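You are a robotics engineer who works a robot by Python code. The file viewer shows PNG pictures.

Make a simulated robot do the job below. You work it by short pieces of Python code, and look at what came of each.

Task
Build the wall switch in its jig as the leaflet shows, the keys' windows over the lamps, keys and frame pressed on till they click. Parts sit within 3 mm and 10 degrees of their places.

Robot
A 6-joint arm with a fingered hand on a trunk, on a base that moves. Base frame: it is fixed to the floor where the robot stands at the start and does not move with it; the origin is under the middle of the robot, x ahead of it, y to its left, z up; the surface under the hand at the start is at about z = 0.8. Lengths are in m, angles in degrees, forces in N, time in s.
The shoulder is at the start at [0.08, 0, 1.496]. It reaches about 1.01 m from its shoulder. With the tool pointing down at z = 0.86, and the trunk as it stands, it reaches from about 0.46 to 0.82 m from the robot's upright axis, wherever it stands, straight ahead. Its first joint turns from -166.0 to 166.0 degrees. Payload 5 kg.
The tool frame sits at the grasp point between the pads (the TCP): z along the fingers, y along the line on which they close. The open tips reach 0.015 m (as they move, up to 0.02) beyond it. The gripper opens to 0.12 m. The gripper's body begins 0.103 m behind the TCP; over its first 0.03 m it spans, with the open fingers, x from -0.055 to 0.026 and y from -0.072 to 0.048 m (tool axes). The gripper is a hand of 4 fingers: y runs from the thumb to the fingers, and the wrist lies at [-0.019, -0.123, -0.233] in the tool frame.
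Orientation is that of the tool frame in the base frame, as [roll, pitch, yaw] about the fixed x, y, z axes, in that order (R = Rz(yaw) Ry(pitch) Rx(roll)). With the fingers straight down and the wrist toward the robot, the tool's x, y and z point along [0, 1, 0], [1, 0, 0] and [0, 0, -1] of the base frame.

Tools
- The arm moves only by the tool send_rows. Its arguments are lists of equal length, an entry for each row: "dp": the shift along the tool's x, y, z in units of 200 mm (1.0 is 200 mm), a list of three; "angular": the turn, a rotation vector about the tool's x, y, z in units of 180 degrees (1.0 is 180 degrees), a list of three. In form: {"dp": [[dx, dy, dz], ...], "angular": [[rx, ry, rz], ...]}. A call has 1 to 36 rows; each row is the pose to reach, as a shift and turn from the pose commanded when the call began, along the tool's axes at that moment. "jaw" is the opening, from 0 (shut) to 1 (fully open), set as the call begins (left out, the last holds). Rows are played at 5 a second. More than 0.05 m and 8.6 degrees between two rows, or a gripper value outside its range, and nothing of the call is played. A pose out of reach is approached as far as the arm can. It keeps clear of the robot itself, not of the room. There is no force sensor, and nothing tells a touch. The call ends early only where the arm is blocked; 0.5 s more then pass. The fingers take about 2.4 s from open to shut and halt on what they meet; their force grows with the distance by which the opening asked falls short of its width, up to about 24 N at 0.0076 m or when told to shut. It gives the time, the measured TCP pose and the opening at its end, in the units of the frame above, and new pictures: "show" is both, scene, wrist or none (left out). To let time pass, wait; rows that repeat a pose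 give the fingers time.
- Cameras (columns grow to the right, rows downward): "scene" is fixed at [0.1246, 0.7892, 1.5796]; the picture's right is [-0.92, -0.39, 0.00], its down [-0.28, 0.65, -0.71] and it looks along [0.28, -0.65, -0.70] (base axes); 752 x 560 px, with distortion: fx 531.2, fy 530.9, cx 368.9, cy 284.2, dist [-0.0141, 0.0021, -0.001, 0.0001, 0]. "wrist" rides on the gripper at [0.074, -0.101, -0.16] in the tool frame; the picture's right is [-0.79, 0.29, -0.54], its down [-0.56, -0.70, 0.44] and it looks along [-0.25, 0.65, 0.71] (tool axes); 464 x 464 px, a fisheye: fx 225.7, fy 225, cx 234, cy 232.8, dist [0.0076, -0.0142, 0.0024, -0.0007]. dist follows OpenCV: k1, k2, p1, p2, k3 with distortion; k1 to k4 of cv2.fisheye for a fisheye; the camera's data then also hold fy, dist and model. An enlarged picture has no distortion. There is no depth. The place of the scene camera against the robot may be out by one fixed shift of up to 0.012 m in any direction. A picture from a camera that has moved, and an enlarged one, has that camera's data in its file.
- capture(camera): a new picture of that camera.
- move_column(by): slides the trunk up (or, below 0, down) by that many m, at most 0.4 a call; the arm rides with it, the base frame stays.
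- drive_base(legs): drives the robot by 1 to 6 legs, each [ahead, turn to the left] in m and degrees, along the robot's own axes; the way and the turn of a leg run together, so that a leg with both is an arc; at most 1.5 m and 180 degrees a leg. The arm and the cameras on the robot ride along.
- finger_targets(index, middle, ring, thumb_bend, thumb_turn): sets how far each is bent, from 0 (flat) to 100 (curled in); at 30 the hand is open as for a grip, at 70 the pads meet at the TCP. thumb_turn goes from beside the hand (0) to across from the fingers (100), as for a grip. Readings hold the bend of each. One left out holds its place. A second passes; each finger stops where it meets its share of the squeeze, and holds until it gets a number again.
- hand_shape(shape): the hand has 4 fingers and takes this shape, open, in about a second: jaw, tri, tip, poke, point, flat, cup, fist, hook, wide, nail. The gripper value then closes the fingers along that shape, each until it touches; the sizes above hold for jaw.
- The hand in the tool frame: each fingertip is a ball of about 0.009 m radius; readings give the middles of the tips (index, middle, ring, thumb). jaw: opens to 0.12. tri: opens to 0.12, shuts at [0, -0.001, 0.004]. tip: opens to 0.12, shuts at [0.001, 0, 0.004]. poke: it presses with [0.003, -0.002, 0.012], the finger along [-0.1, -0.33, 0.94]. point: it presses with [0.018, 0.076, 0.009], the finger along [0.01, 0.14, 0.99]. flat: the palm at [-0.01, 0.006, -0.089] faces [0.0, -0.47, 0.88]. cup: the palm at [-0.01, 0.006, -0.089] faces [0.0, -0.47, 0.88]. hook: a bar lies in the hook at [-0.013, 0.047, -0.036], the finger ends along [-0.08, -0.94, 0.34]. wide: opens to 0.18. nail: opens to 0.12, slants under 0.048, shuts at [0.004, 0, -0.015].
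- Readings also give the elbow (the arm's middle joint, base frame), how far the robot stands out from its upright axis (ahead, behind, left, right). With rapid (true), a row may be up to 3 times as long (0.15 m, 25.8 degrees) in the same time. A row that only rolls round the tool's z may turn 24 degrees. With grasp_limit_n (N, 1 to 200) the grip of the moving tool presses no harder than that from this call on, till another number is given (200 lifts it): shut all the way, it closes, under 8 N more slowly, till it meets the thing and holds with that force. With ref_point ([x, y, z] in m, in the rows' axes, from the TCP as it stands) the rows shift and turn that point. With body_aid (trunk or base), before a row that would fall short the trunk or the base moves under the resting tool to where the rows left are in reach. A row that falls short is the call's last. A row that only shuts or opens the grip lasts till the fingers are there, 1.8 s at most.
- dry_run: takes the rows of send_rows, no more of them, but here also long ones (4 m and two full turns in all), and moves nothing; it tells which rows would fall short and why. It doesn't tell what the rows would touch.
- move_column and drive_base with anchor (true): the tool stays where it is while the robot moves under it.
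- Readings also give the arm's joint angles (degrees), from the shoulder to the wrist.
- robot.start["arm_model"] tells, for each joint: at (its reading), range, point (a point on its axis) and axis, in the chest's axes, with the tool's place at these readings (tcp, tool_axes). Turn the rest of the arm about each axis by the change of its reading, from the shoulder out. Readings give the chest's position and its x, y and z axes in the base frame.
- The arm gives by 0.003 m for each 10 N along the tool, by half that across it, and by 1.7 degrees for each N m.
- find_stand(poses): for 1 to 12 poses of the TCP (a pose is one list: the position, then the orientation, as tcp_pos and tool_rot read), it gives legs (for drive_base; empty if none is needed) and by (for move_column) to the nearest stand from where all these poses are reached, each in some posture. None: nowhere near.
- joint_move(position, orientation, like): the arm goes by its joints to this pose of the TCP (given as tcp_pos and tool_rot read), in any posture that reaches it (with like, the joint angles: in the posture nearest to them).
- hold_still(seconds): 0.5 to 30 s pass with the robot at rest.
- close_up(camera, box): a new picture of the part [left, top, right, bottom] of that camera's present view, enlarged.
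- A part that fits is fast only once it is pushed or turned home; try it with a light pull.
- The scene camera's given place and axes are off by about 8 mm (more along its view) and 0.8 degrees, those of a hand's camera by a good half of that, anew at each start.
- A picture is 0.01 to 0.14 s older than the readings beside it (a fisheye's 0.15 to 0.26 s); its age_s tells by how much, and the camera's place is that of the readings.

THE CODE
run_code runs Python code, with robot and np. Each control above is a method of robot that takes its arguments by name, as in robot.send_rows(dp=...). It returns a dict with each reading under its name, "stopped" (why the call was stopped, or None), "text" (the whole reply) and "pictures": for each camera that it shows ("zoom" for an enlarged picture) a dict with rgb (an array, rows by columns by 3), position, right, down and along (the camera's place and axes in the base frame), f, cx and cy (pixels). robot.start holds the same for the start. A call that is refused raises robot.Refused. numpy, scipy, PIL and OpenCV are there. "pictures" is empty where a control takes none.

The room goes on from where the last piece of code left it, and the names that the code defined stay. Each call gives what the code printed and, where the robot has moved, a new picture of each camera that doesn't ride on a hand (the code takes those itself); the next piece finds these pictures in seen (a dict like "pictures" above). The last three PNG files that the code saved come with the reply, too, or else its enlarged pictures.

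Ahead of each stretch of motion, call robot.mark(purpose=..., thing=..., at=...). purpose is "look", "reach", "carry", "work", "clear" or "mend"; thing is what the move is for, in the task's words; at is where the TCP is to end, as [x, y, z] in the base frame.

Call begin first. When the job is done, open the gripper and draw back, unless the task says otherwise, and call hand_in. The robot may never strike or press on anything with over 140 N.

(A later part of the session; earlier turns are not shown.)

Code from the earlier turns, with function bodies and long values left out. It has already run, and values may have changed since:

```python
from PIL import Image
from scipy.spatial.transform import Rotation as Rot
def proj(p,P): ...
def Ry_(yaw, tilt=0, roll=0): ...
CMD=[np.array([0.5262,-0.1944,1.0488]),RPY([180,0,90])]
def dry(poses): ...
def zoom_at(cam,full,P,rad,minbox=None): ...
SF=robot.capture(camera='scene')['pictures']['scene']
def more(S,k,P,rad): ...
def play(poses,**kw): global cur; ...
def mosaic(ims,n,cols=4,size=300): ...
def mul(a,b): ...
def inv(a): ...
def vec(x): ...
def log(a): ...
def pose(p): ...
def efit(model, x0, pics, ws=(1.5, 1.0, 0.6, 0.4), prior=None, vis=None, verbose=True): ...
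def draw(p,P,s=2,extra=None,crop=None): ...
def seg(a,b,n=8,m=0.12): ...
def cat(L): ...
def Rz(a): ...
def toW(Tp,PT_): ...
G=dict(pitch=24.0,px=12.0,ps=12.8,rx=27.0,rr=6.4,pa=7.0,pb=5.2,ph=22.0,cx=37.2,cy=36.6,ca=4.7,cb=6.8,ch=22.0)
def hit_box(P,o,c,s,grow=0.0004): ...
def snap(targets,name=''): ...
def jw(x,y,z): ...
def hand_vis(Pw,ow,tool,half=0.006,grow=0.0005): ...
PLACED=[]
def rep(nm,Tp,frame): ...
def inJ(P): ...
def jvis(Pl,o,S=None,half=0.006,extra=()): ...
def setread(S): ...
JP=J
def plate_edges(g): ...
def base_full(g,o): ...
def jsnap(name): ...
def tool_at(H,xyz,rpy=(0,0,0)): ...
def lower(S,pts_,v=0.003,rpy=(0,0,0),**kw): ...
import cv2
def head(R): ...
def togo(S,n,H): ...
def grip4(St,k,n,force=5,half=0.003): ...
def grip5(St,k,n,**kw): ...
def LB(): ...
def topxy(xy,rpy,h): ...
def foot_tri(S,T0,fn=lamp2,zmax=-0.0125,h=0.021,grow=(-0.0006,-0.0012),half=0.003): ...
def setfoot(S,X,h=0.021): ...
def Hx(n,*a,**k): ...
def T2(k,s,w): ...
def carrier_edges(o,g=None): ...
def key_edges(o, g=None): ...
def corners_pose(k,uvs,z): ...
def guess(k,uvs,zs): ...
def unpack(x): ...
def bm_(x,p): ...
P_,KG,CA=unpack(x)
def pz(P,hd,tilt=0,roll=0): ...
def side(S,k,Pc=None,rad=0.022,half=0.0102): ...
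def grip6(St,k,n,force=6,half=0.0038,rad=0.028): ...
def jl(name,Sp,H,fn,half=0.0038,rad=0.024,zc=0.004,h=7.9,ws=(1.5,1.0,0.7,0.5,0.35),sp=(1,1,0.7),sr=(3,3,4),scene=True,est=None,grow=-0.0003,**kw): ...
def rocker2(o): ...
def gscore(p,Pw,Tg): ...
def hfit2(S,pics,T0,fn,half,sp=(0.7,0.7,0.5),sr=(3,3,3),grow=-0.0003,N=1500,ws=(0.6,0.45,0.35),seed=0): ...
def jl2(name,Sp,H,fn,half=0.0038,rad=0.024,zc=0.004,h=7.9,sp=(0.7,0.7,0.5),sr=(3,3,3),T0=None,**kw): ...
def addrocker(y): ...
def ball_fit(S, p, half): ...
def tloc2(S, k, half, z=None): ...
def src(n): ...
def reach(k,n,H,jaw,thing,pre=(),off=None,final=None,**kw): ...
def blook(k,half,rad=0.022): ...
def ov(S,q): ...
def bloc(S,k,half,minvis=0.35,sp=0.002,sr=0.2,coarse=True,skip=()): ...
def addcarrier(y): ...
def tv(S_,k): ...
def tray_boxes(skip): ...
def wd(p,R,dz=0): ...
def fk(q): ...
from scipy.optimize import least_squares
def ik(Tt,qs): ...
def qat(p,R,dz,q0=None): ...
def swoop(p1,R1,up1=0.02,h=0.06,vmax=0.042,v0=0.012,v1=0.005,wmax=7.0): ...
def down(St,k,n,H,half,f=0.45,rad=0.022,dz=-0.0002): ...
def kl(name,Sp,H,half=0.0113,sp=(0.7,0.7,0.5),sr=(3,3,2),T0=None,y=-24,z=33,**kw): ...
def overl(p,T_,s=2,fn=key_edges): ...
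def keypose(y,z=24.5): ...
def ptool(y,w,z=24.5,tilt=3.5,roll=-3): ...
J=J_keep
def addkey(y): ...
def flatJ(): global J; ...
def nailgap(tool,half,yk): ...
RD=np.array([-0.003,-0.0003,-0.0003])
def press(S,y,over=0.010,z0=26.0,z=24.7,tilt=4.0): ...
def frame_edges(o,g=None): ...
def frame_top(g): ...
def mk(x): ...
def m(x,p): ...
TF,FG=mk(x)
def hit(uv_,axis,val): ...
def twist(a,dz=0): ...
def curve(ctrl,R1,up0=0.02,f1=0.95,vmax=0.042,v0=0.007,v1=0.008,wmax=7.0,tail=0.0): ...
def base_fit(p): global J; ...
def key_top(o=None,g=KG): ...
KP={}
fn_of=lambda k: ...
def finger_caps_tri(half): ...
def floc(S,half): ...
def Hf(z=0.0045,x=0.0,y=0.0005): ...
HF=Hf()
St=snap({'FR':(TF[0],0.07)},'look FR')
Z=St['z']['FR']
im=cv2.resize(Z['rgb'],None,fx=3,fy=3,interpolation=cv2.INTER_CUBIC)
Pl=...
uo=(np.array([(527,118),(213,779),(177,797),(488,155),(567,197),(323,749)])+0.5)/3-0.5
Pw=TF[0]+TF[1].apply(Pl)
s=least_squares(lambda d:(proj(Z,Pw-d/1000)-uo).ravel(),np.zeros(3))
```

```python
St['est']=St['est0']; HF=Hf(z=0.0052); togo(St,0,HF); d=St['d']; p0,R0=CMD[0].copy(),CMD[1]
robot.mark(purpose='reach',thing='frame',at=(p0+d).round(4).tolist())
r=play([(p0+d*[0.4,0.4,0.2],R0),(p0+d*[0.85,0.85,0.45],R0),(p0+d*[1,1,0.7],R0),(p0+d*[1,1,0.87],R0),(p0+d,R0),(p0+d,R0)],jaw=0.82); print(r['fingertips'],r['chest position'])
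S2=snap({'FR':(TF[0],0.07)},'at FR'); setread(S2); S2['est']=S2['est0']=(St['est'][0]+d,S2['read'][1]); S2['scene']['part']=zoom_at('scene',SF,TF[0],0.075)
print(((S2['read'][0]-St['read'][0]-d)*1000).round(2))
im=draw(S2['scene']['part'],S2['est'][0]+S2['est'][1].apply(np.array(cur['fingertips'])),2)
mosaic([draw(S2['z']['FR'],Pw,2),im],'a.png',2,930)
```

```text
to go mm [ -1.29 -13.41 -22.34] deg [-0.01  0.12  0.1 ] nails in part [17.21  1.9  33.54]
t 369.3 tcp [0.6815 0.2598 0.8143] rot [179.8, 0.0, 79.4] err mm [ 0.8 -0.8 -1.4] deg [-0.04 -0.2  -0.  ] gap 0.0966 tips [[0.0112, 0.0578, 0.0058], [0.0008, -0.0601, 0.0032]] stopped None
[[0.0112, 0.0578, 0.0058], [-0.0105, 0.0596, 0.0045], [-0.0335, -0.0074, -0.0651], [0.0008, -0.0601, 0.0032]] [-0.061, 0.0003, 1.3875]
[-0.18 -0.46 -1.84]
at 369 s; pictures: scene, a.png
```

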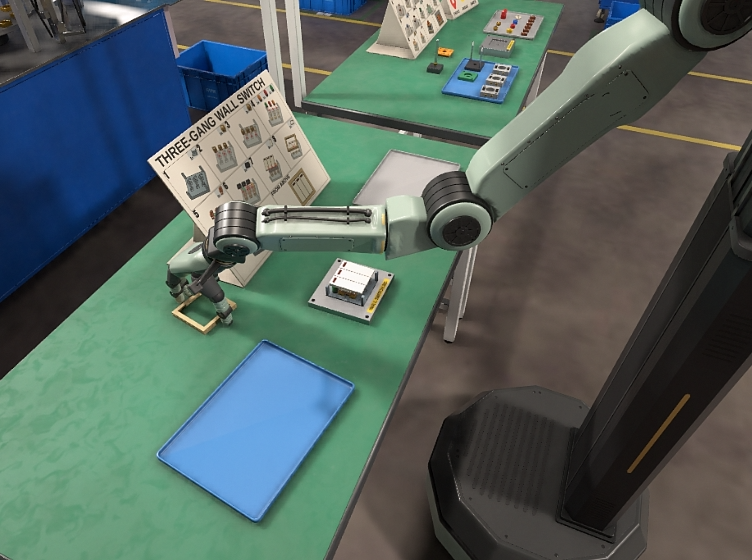

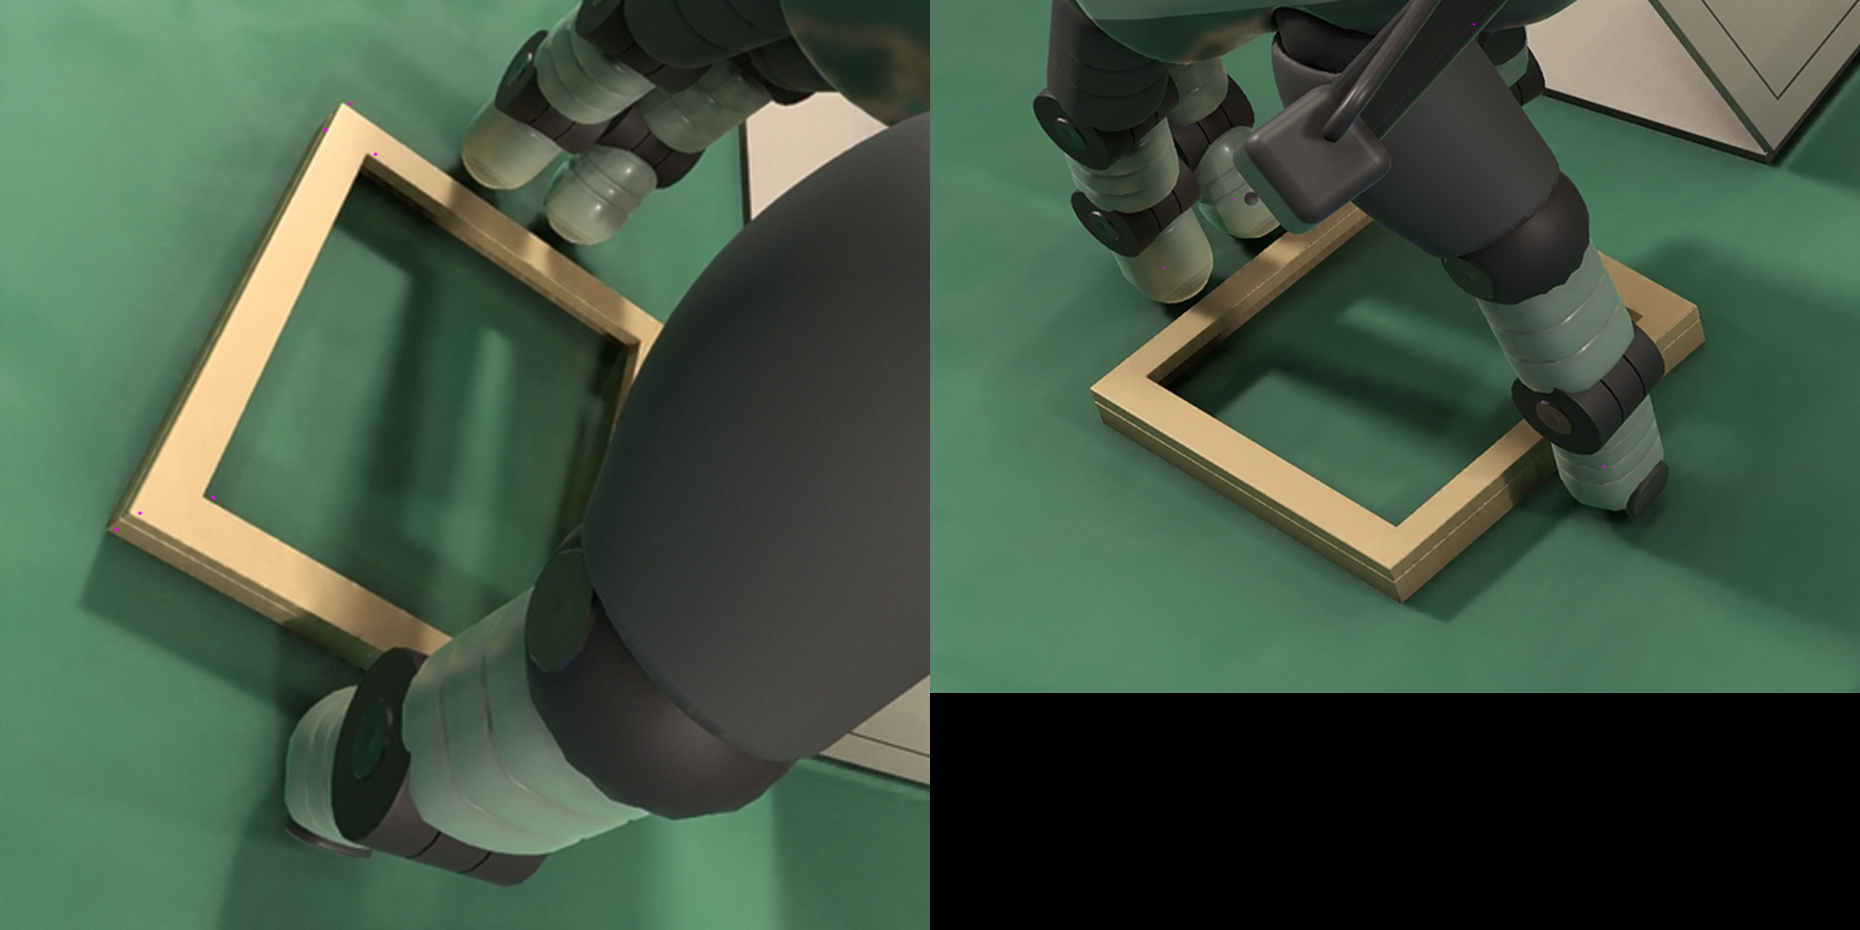

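```python
Z=S2['z']['FR']
Pl2=np.array([Pl[0],Pl[1],Pl[2],Pl[4],Pl[5],[-FG['ia']/2,-FG['ib']/2,0]]); Pw2=TF[0]+TF[1].apply(Pl2)
uo=(np.array([(343,101),(131,511),(107,527),(367,153),(204,496),(640,341)])+0.5)/(930/464)-0.5
s=least_squares(lambda d:(proj(Z,Pw2-d/1000)-uo).ravel(),np.zeros(3)); print(s.x.round(2),s.fun.round(1))
S2['est']=(S2['est0'][0]+s.x/1000,S2['est0'][1]); print('tcp over table',S2['est'][0][2]-0.8); rep('tool in frame',S2['est'],TF)
zc=S2['est'][0][2]-0.8
if 0.0135<zc<0.0175:
    r=play([(CMD[0],CMD[1])],jaw=0.0,grasp_limit_n=10); print(r['fingertips'],r['bend'],r['chest position'])
    Sg=snap({'FR':(TF[0],0.07)},'grip FR'); setread(Sg); Sg['est']=Sg['est0']=S2['est']; Sg['scene']['part']=zoom_at('scene',SF,TF[0],0.075)
    mosaic([draw(Sg['z']['FR'],Pw2,2),draw(Sg['scene']['part'],Pw2,2)],'a.png',2,930)
```

```text
[-0.27 -1.06  1.21] [ 0.1  1.  -0.4 -0.2 -0.2 -0.1  0.3  0.2 -0.2 -0.4  0.7 -0.1]
tcp over table 0.01710820198933949
tool in frame [-1.09  0.57  6.41] [179.9  -0.1  -0.1]
t 370.4 tcp [0.6813 0.26   0.8145] rot [179.8, 0.0, 79.4] err mm [ 0.6 -0.6 -1.2] deg [-0.04 -0.2  -0.  ] gap 0.084 tips [[0.0109, 0.0506, 0.0054], [-0.0001, -0.0511, 0.0038]] stopped None
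[[0.0109, 0.0506, 0.0054], [-0.0111, 0.051, 0.005], [-0.0331, -0.0085, -0.0664], [-0.0001, -0.0511, 0.0038]] [42.0, 42.0, 96.0, 43.0, 99.0] [-0.0611, 0.0003, 1.3875]
at 370 s; pictures: scene, a.png
```

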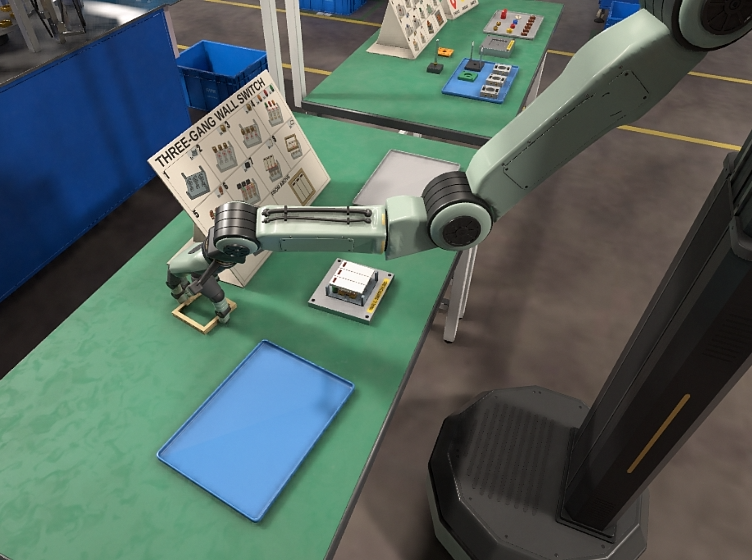

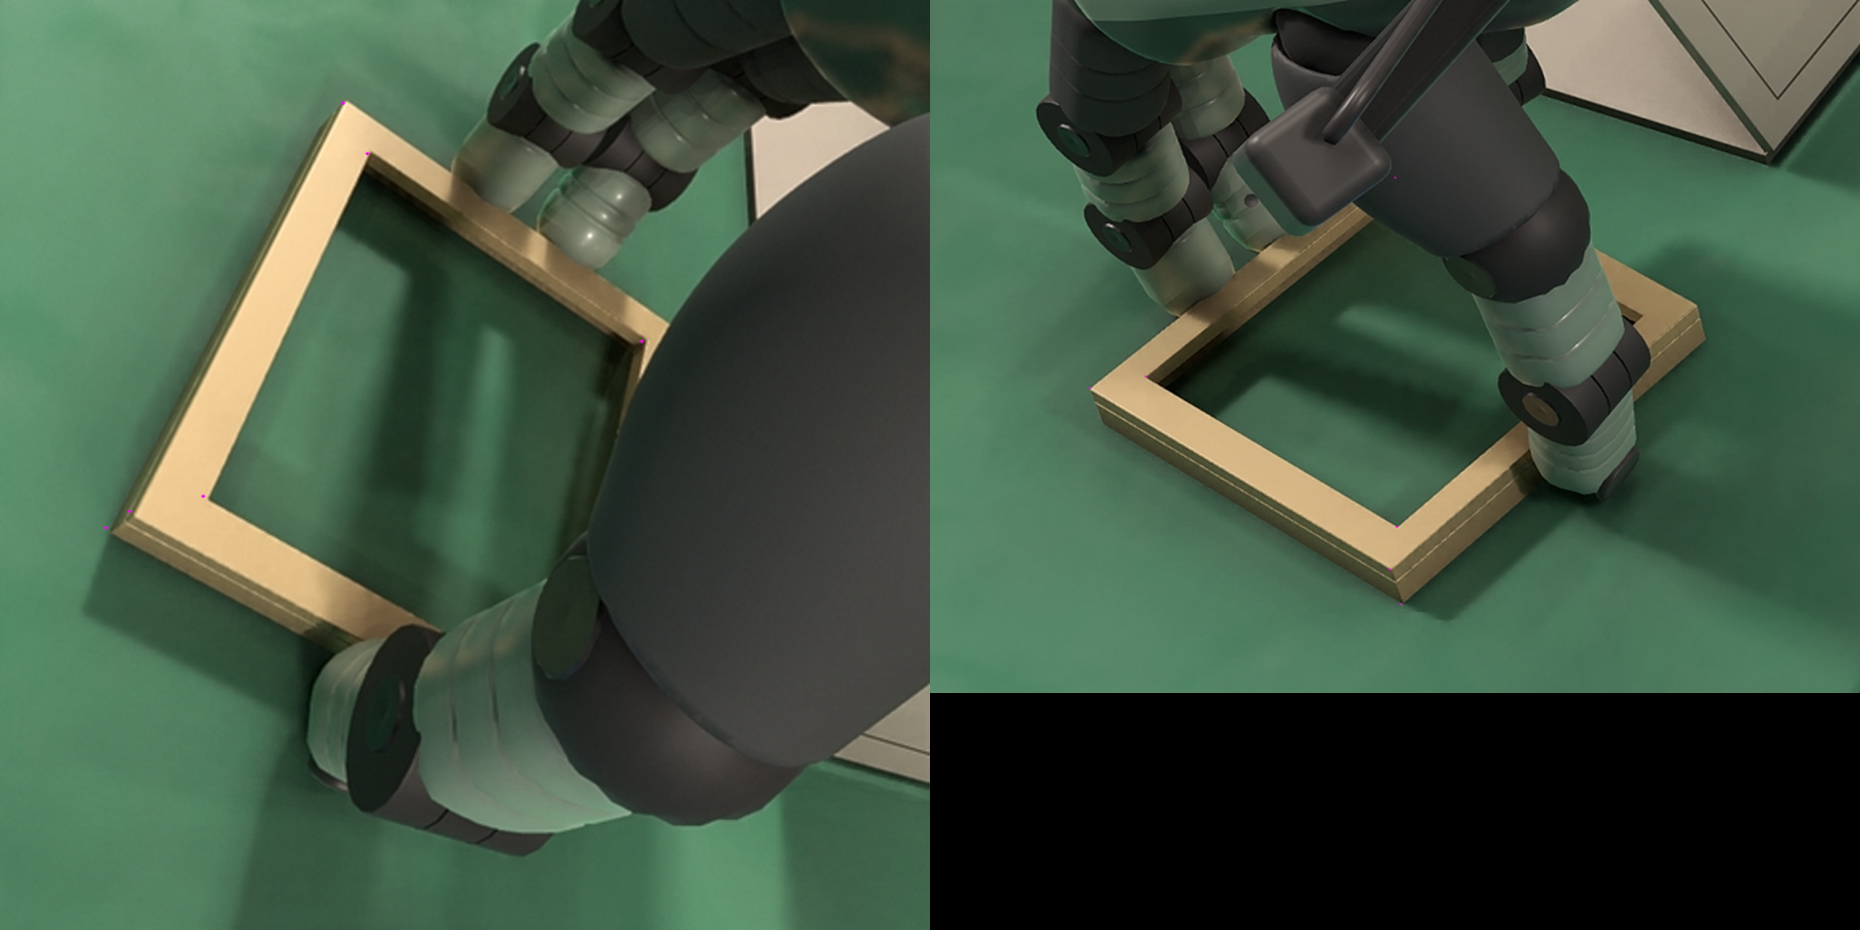

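```python
def frame_edges(o,g=None,bottom=True):
    g=g or FG; a,b,ia,ib,h=g['a']/2,g['b']/2,g['ia']/2,g['ib']/2,g['h']; E=[]
    for s in(1,-1):
        E.append(seg([s*a,-b,0],[s*a,b,0],24,0.03)); E.append(seg([-a,s*b,0],[a,s*b,0],24,0.03))
        if s*o[0]>ia: E.append(seg([s*ia,-ib,0],[s*ia,ib,0],24,0.04))
        if s*o[1]>ib: E.append(seg([-ia,s*ib,0],[ia,s*ib,0],24,0.04))
        if bottom and s*o[0]>a: E.append(seg([s*a,-b,-h],[s*a,b,-h],14,0.04))
        if bottom and s*o[1]>b: E.append(seg([-a,s*b,-h],[a,s*b,-h],14,0.04))
    return cat(E)
Z=Sg['z']['FR']; Ps=Sg['scene']['part']
def visL(p,T_,S,half=0.0434,**k):
    o=pose(p)[0]; L=frame_edges(T_[1].inv().apply(o-T_[0]),**k); ok=hand_vis(toW(T_,L)[0],o,S['est'],half,0.001); return ok
okw=visL(Z,TF,Sg); oks=visL(Ps,TF,Sg)
best=max(((gscore(Z,toW(TF,frame_edges(TF[1].inv().apply(pose(Z)[0]-TF[0])))[0][okw]+np.array([dx,dy,0])/1000,toW(TF,frame_edges(TF[1].inv().apply(pose(Z)[0]-TF[0])))[1][okw]),dx,dy) for dx in np.arange(-2,2.1,0.2) for dy in np.arange(-2,2.1,0.2))); print(best)
ow=TF[1].inv().apply(pose(Z)[0]-TF[0]); os_=TF[1].inv().apply(pose(Ps)[0]-TF[0])
def m(x,p):
    g=dict(FG); g['h']=FG['h']+x[6]
    if p is Z: L=frame_edges(ow,g); return toW(mul((TF[0]+[best[1]/1000,best[2]/1000,0],TF[1]),vec(x[:6])),(L[0][okw],L[1][okw]))
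    L=frame_edges(os_,g); return toW(mul(TF,(np.array([x[7],x[8],0]),Rot.from_euler('z',x[9]))),(L[0][oks],L[1][oks]))
x=efit(m,np.zeros(10),[Z,Ps],ws=(0.5,0.4,0.35,0.3),prior=lambda x:np.r_[x[:3]/0.003,x[3:6]/np.radians(0.3)]); print((x[:3]*1000).round(2),np.degrees(x[3:6]).round(2),'h',(FG['h']+x[6])*1000,(x[7:9]*1000).round(2),np.degrees(x[9]).round(2))
Tw=mul((TF[0]+[best[1]/1000,best[2]/1000,0],TF[1]),vec(x[:6])); Hfr=mul(inv(Sg['est']),Tw); rep('frame in tool',Tw,Sg['est'])
mosaic([draw(Z,m(x,Z)[0],3,crop=40),draw(Ps,m(x,Ps)[0],3,crop=40)],'a.png',2,930)
```

```text
(np.float64(6.21997467919592), np.float64(-0.2000000000000004), np.float64(-0.6000000000000003))
  fit n [90, 114] med mm 0.025 inl 0.98
[0.64 0.86 2.43] [ 0.05 -0.18  0.34] h 10.659185063090991 [0.09 0.07] 0.21
frame in tool [ 1.1  -0.38  3.98] [-179.8    0.1   -0.4]
at 370 s; pictures: a.png
```

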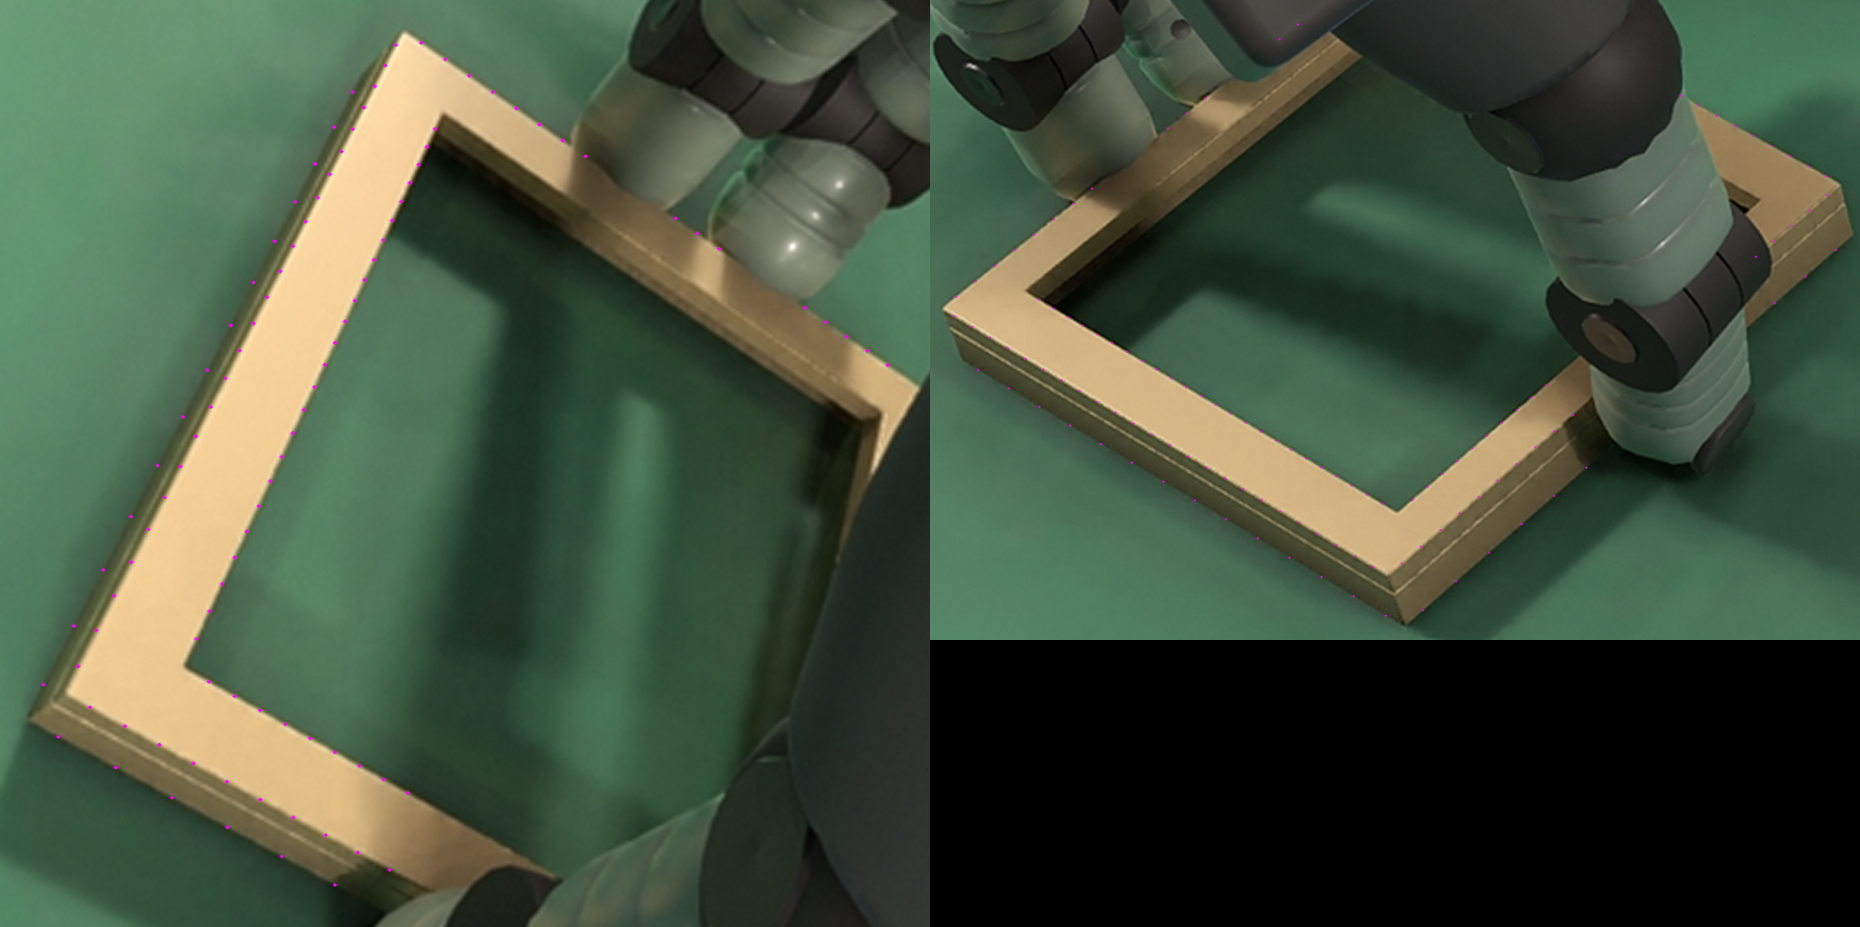

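```python
Hfr=(np.array([0.0009,-0.0002,0.0046]),Hfr[1])
OFFF=np.array([-0.0015,-0.0003,-0.0005]); rpF=(0,0,180.4)
tl=tool_at(Hfr,(0,0,45.0),rpF); goal=tl[0]-OFFF; print(head(tl[1]),goal)
robot.mark(purpose='carry',thing='frame',at=(tool_at(Hfr,(0,0,27.5),rpF)[0]-OFFF).round(4).tolist())
p0,R0=CMD[0].copy(),CMD[1]
r=play([(p0+[0,0,z],R0) for z in(0.003,0.008,0.016)]); ok=r['finger_gap']>0.08; print(ok)
P=curve([CMD[0]+[-0.02,0.02,0.05],(0.52,0.29,0.895),goal+[0,0.01,0.045],goal+[0,0,0.012]],tl[1],up0=0.004,f1=0.9,v0=0.010,v1=0.005,tail=0.012); P+=[P[-1]]*3
def leaf_clear(P):
    C=np.array([[x,y,z] for x in(-0.06,0.03) for y in(-0.075,0.075) for z in(-0.04,-0.1,-0.15)]+[[x,y,0.015] for x in(-0.044,0.044) for y in(-0.062,0.062)]+[[0.074,-0.101,-0.16],[-0.019,-0.123,-0.233]]); m_=9
    for p,R in P:
        W=p+R.apply(C); dy=W[:,1]-(0.172+0.062*(W[:,0]-0.652)); dx=(0.652+(W[:,2]-0.8)*0.538-W[:,0])*0.88
        m_=min(m_,np.where((dy>0)&(dx>0),np.hypot(dx,dy),np.maximum(dx,dy)).min())
    return m_
print(len(P),leaf_clear(P),leaf_clear(P[4:])); d=dry(P); print(d)
if ok and d.startswith('every row') and leaf_clear(P)>0.008:
    r=play(P); print(r['joint angles'],r['chest position'],r['fingertips'])
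    S=jsnap('hover FR'); mosaic([S['full']['rgb'],S['z']['jig']['rgb'],zoom_at('scene',SF,jw(0,0,25),0.075)['rgb']],'a.png',3,640)
```

```text
181.2 [0.439  0.0995 0.8656]
t 371.5 tcp [0.682  0.2608 0.8325] rot [179.9, 0.0, 79.4] err mm [1.3 0.2 0.8] deg [-0.02 -0.1  -0.  ] gap 0.0834 tips [[0.0109, 0.0506, 0.0054], [-0.0002, -0.0492, 0.0043]] stopped None
True
23 0.014542310917080803 0.05603475215428085
every row is in reach
fingertips at the last pose, as now bent (base frame): [[0.428, 0.15, 0.86], [0.45, 0.15, 0.86], [0.473, 0.093, 0.942], [0.441, 0.049, 0.861]]
t 376.3 tcp [0.4408 0.0997 0.8653] rot [179.7, 0.2, -178.9] err mm [ 1.8  0.2 -0.3] deg [ 0.11 -0.06 -0.13] gap 0.0833 tips [[0.0109, 0.0506, 0.0054], [-0.0002, -0.0492, 0.0043]] stopped None
[3.2, 10.9, 0.0, 103.0, 40.4, -111.2, -78.3] [-0.061, 0.0003, 1.3875] [[0.0109, 0.0506, 0.0054], [-0.0111, 0.051, 0.005], [-0.0341, -0.0054, -0.0786], [-0.0002, -0.0492, 0.0043]]
at 376 s; pictures: scene, a.png
```

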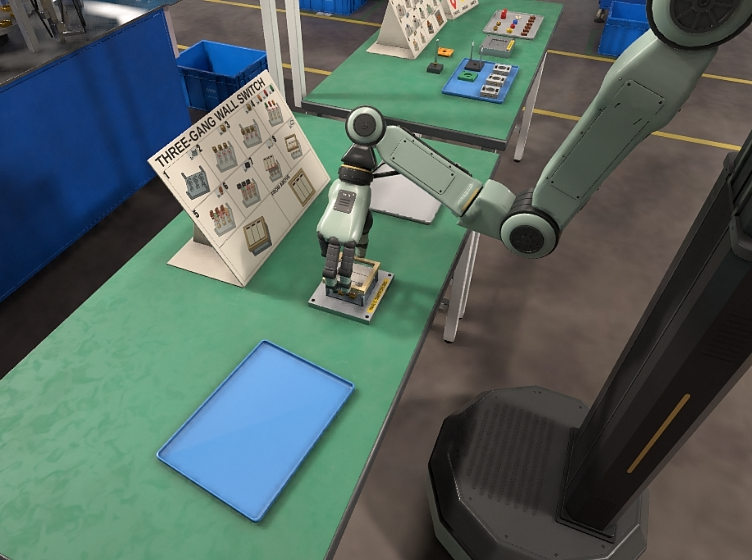

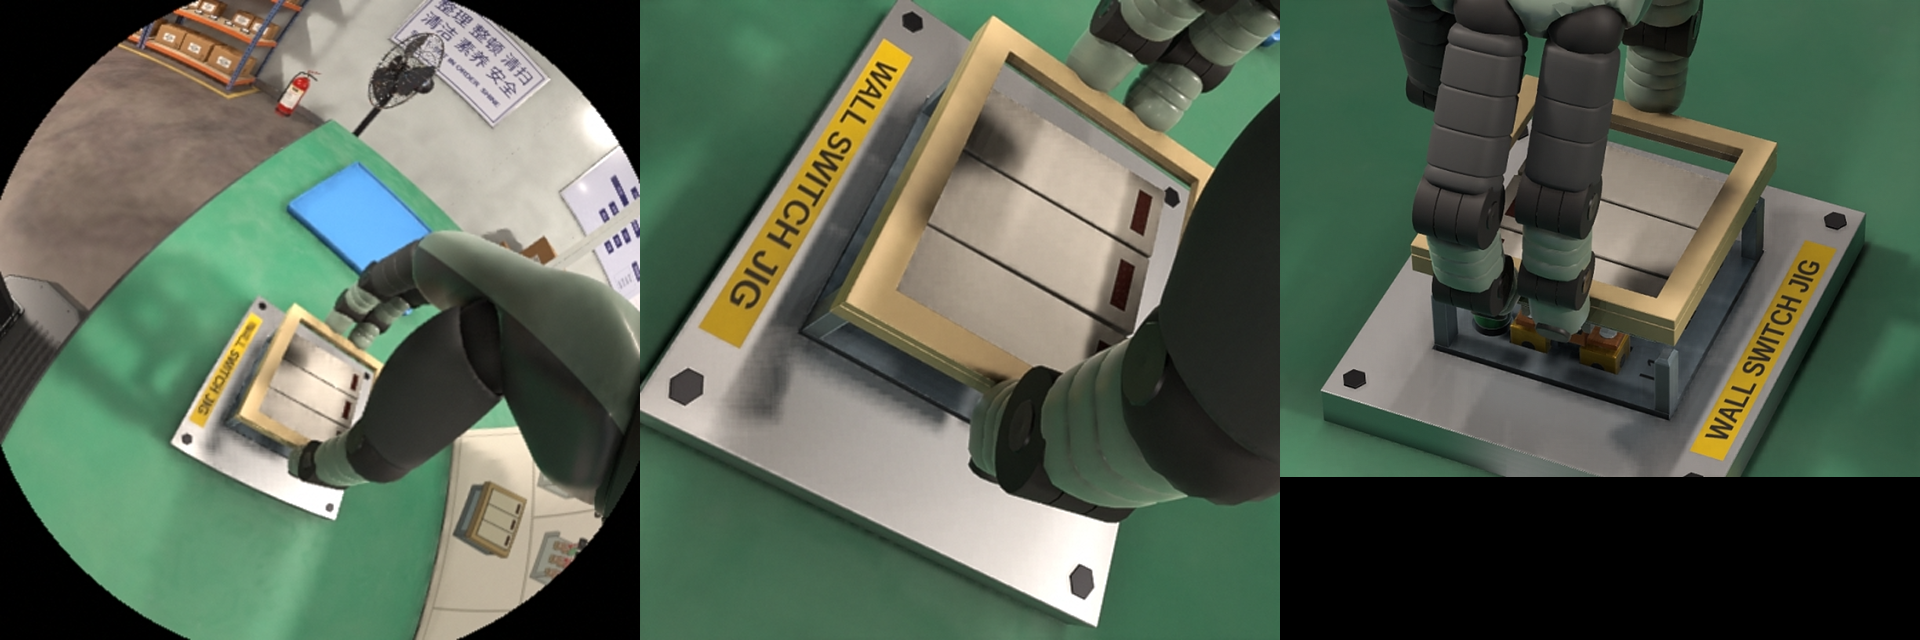

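```python
KL={y:mul(inv(J),KP[y]) for y in KP}
def keys_edges():
    g=KG; L,W=g['L']/2,g['W']/2; zt=lambda x:g['t0']+(g['t1']-g['t0'])*(x+L)/(2*L); O=[]
    for y,T_ in KL.items():
        E=[]
        for s in(1,-1):
            x=g['wx']+s*g['wa']/2; E.append(seg([x,-g['wb']/2,zt(x)],[x,g['wb']/2,zt(x)],8)); xa,xb=g['wx']-g['wa']/2,g['wx']+g['wa']/2
            E.append(seg([xa,s*g['wb']/2,zt(xa)],[xb,s*g['wb']/2,zt(xb)],4))
        O.append(toW(T_,cat(E)))
    return cat(O)
def bars(Tf):
    e=mul(inv(J),Tf)[0]; a,b,ia,ib,h=[FG[k] for k in('a','b','ia','ib','h')]
    return [(e+[s*(a+ia)/4,0,0.001],np.array([(a-ia)/2+0.002,b+0.002,h+0.002])) for s in(1,-1)]+[(e+[0,s*(b+ib)/4,0.001],np.array([a+0.002,(b-ib)/2+0.002,h+0.002])) for s in(1,-1)]
def fl(name,Sp,H,half=0.0434,T0=None,ws=(1.8,1.2,0.8,0.5,0.4),sp=(0.8,0.8,0.8),sr=(1.5,1.5,1.0),free6=False):
    global J
    S=snap({'jig':(jw(0,0,5),0.085),'keys':(jw(10,0,28),0.035),'lab':(jw(-55,0,0),0.06)},name); setread(S)
    S['est']=(S['read'][0]+(Sp['est'][0]-Sp['read'][0]),S['read'][1]); t0=S['est']; J0=J; Tf=T0 or mul(t0,H); BX=bars(Tf)
    S['scene']['base']=zoom_at('scene',SF,jw(0,25,5),0.055); S['scene']['fr']=zoom_at('scene',SF,Tf[0]-[0,0,0.004],0.066)
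    pics=[S['z'][k] for k in('jig','keys','lab')]+[S['scene']['base'],S['scene']['fr']]; C={}
    for p in pics:
        ow=pose(p)[0]; o=J0[1].inv().apply(ow-J0[0]); B=base_full(G,o); ok=jvis(B[0],o,S,half,BX); K=keys_edges(); okk=hand_vis(J0[0]+J0[1].apply(K[0]),ow,S['est'],half,0.002)
        for c,s in BX: okk&=~hit_box(K[0],o,c,s,0.0003)
        B=cat([(B[0][ok],B[1][ok]),(K[0][okk],K[1][okk])])
        if 'stop' in p: Pl=toW(JP,plate_edges(G)); ok=jvis(J0[1].inv().apply(Pl[0]-J0[0]),o,S,half,BX); Pl=(Pl[0][ok],Pl[1][ok])
        else: Pl=(np.zeros((0,3)),np.zeros((0,3)))
        C[id(p)]=(B,Pl)
    def m(x,p):
        B,Pl=C[id(p)]; L=cat([toW(mul(J0,vec(x[6:])),B),Pl]); return toW(mul(t0,inv(mul(t0,vec(x[:6])))),L) if 'stop' in p else L
    sz=(0.001,np.radians(1)) if free6 else (0.00002,np.radians(0.02))
    def pr(x):
        e=log(mul(inv(S['read']),mul(t0,vec(x[:6])))); b=log(mul(inv(JP),mul(J0,vec(x[6:]))))
        return np.r_[e[:3]/0.003,e[3:]/np.radians(0.2),b[:2]/0.001,b[2]/sz[0],b[3:5]/sz[1],b[5]/np.radians(1)]
    x=efit(m,np.zeros(12),pics,ws=ws,prior=pr); S['ims']=[draw(p,m(x,p)[0]) for p in pics]
    S['est']=mul(t0,vec(x[:6])); J=mul(J0,vec(x[6:]))
    print('  vs cmd',((S['est'][0]-S['cmd'][0])*1000).round(2),np.degrees((S['est'][1]*S['cmd'][1].inv()).as_rotvec()).round(2),'vs read',((S['est'][0]-S['read'][0])*1000).round(2),np.degrees((S['est'][1]*S['read'][1].inv()).as_rotvec()).round(2)); rep('  base in jig',J,JP)
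    Tf=T0 or mul(S['est'],H); more(S,'fr',Tf[0],0.066)
    PL=list(PLACED); PLACED.clear()
    try:
        def fn(o):
            L=frame_edges(o); return L
        S['T']=hfit2(S,[S['z']['fr'],S['scene']['fr']],Tf,fn,half,sp=sp,sr=sr,grow=0.001,ws=(0.5,0.4,0.3),N=2400)
    finally: PLACED.extend(PL)
    rep('frame',S['T'],(J[0],J[1]*Rz(180))); S['H']=mul(inv(S['est']),S['T']); rep('in tool',S['T'],S['est']); print('frame in base',inJ(S['T'][0]).round(2),np.degrees((S['T'][1]*(J[1]*Rz(180)).inv()).as_rotvec()).round(2))
    mosaic(hfit2.ims,'a.png',2,930); return S
dummy=dict(est=(np.array([-0.0015,-0.0007,0.]),None),read=(np.zeros(3),None))
Sa=fl('hover FR',dummy,Hfr,ws=(2.5,1.8,1.2,0.8,0.5,0.4))
mosaic(Sa['ims'],'b.png',3,620)
```

```text
fit n [139, 3, 106, 44, 54] med mm 0.045 inl 0.95
  vs cmd [-0.67 -1.3  -0.1 ] [-0.05 -0.01 -0.13] vs read [-1.77 -1.48  0.18] [-0.14  0.01 -0.03]
  base in jig [-0.22 -0.15  0.01] [ 0.  -0.   0.2]
  fit n [100, 90] med mm 0.044 inl 0.96
frame [-0.81  0.18 44.29] [-1.1 -0.   0.2]
in tool [0.94 0.66 5.69] [179.    0.2  -0.5]
frame in base [ 0.81 -0.18 44.29] [1.12 0.07 0.22]
at 376 s; pictures: a.png, b.png
```

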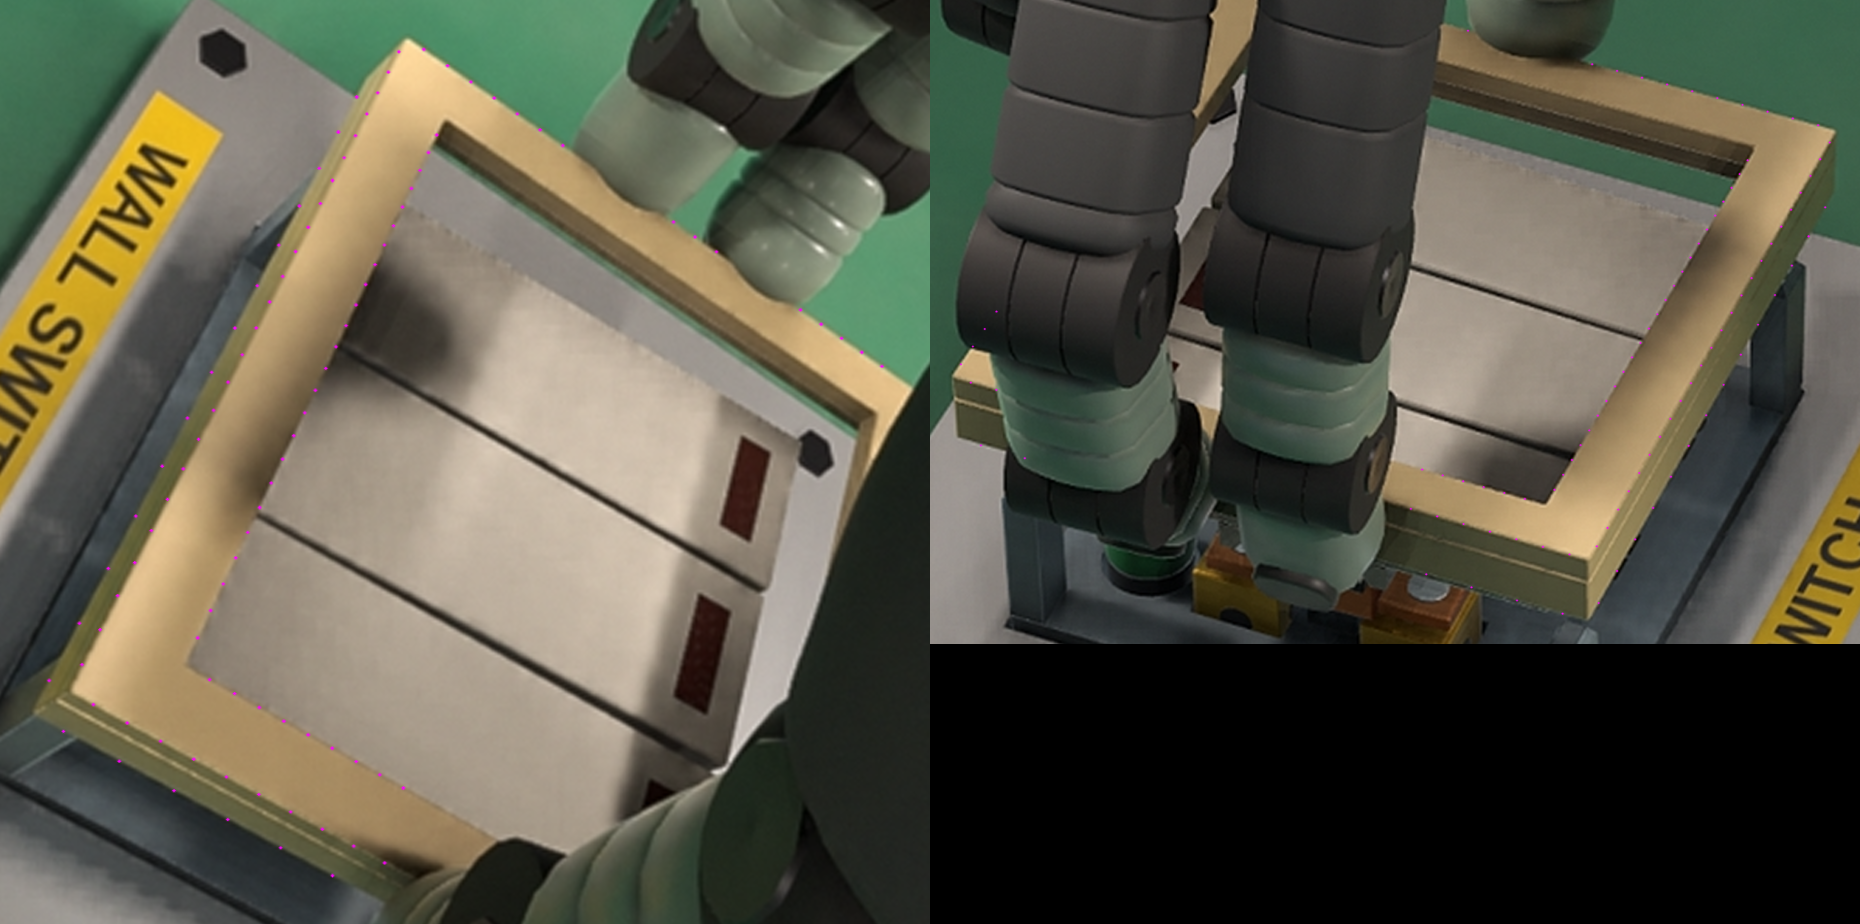

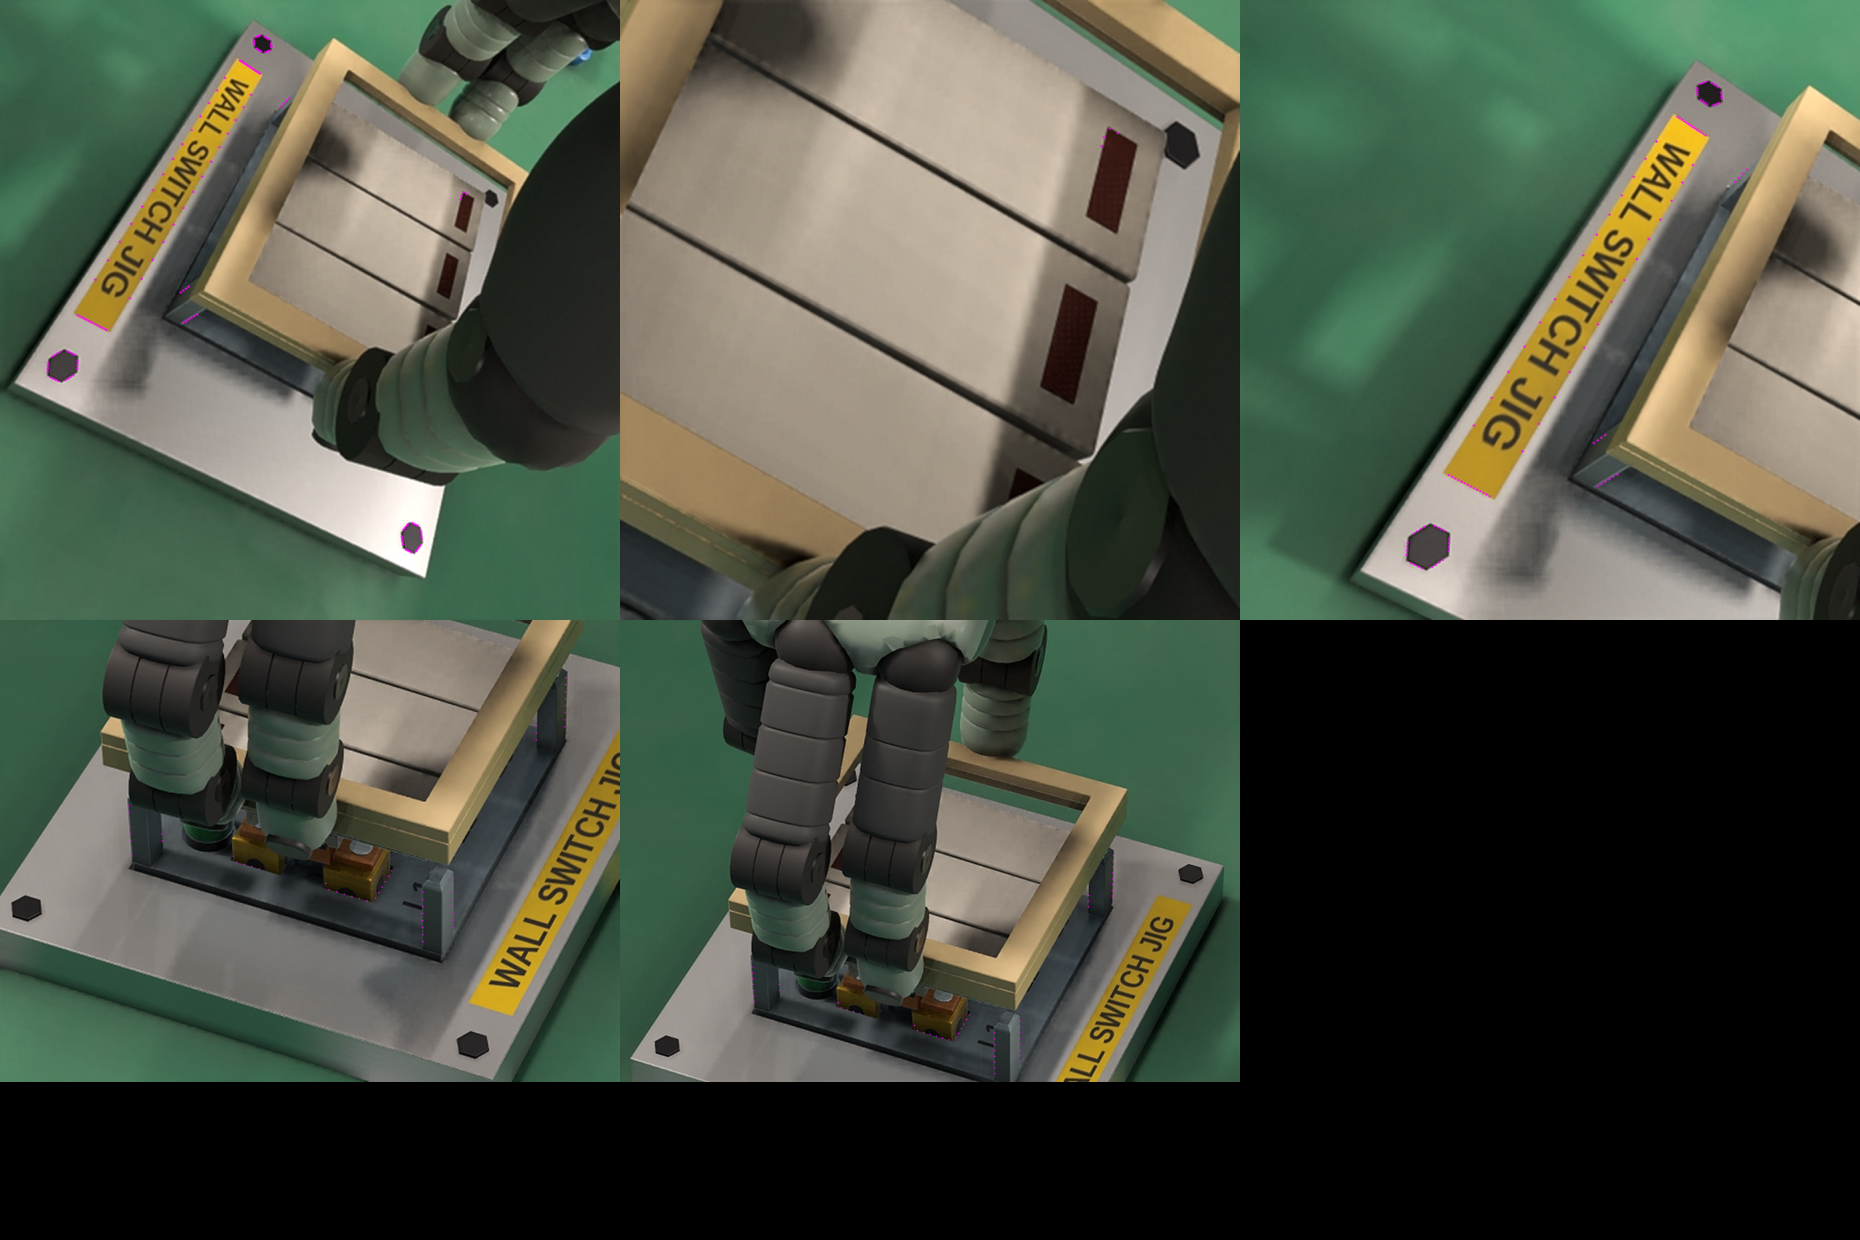

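```python
rpF=(0,0,180.4)
r=lower(Sa,[(0.3,0.1,37.2)],v=0.004,rpy=rpF,dwell=3); print(r['chest position'])
Sb=fl('low FR',Sa,Sa['H'])
```

```text
t 377.4 tcp [0.4405 0.0999 0.8567] rot [-179.4, 0.2, -178.3] err mm [ 2.   0.1 -1.9] deg [ 0.33 -0.01  0.28] gap 0.0833 tips [[0.0109, 0.0506, 0.0054], [-0.0002, -0.0492, 0.0043]] stopped None
[-0.061, 0.0002, 1.3875]
  fit n [128, 1, 101, 27, 29] med mm 0.048 inl 0.98
  vs cmd [-1.14 -1.76 -0.97] [0.2  0.03 0.17] vs read [-2.2  -2.27 -0.  ] [-0.13  0.01 -0.06]
  base in jig [-0.26 -0.07  0.01] [0.  0.  0.1]
  fit n [98, 90] med mm 0.035 inl 0.97
frame [ 0.05  0.37 36.37] [-0.2 -0.   0.7]
in tool [0.84 0.7  5.67] [179.1   0.2  -0.4]
frame in base [-0.05 -0.37 36.37] [0.18 0.04 0.74]
at 377 s; pictures: scene, a.png
```

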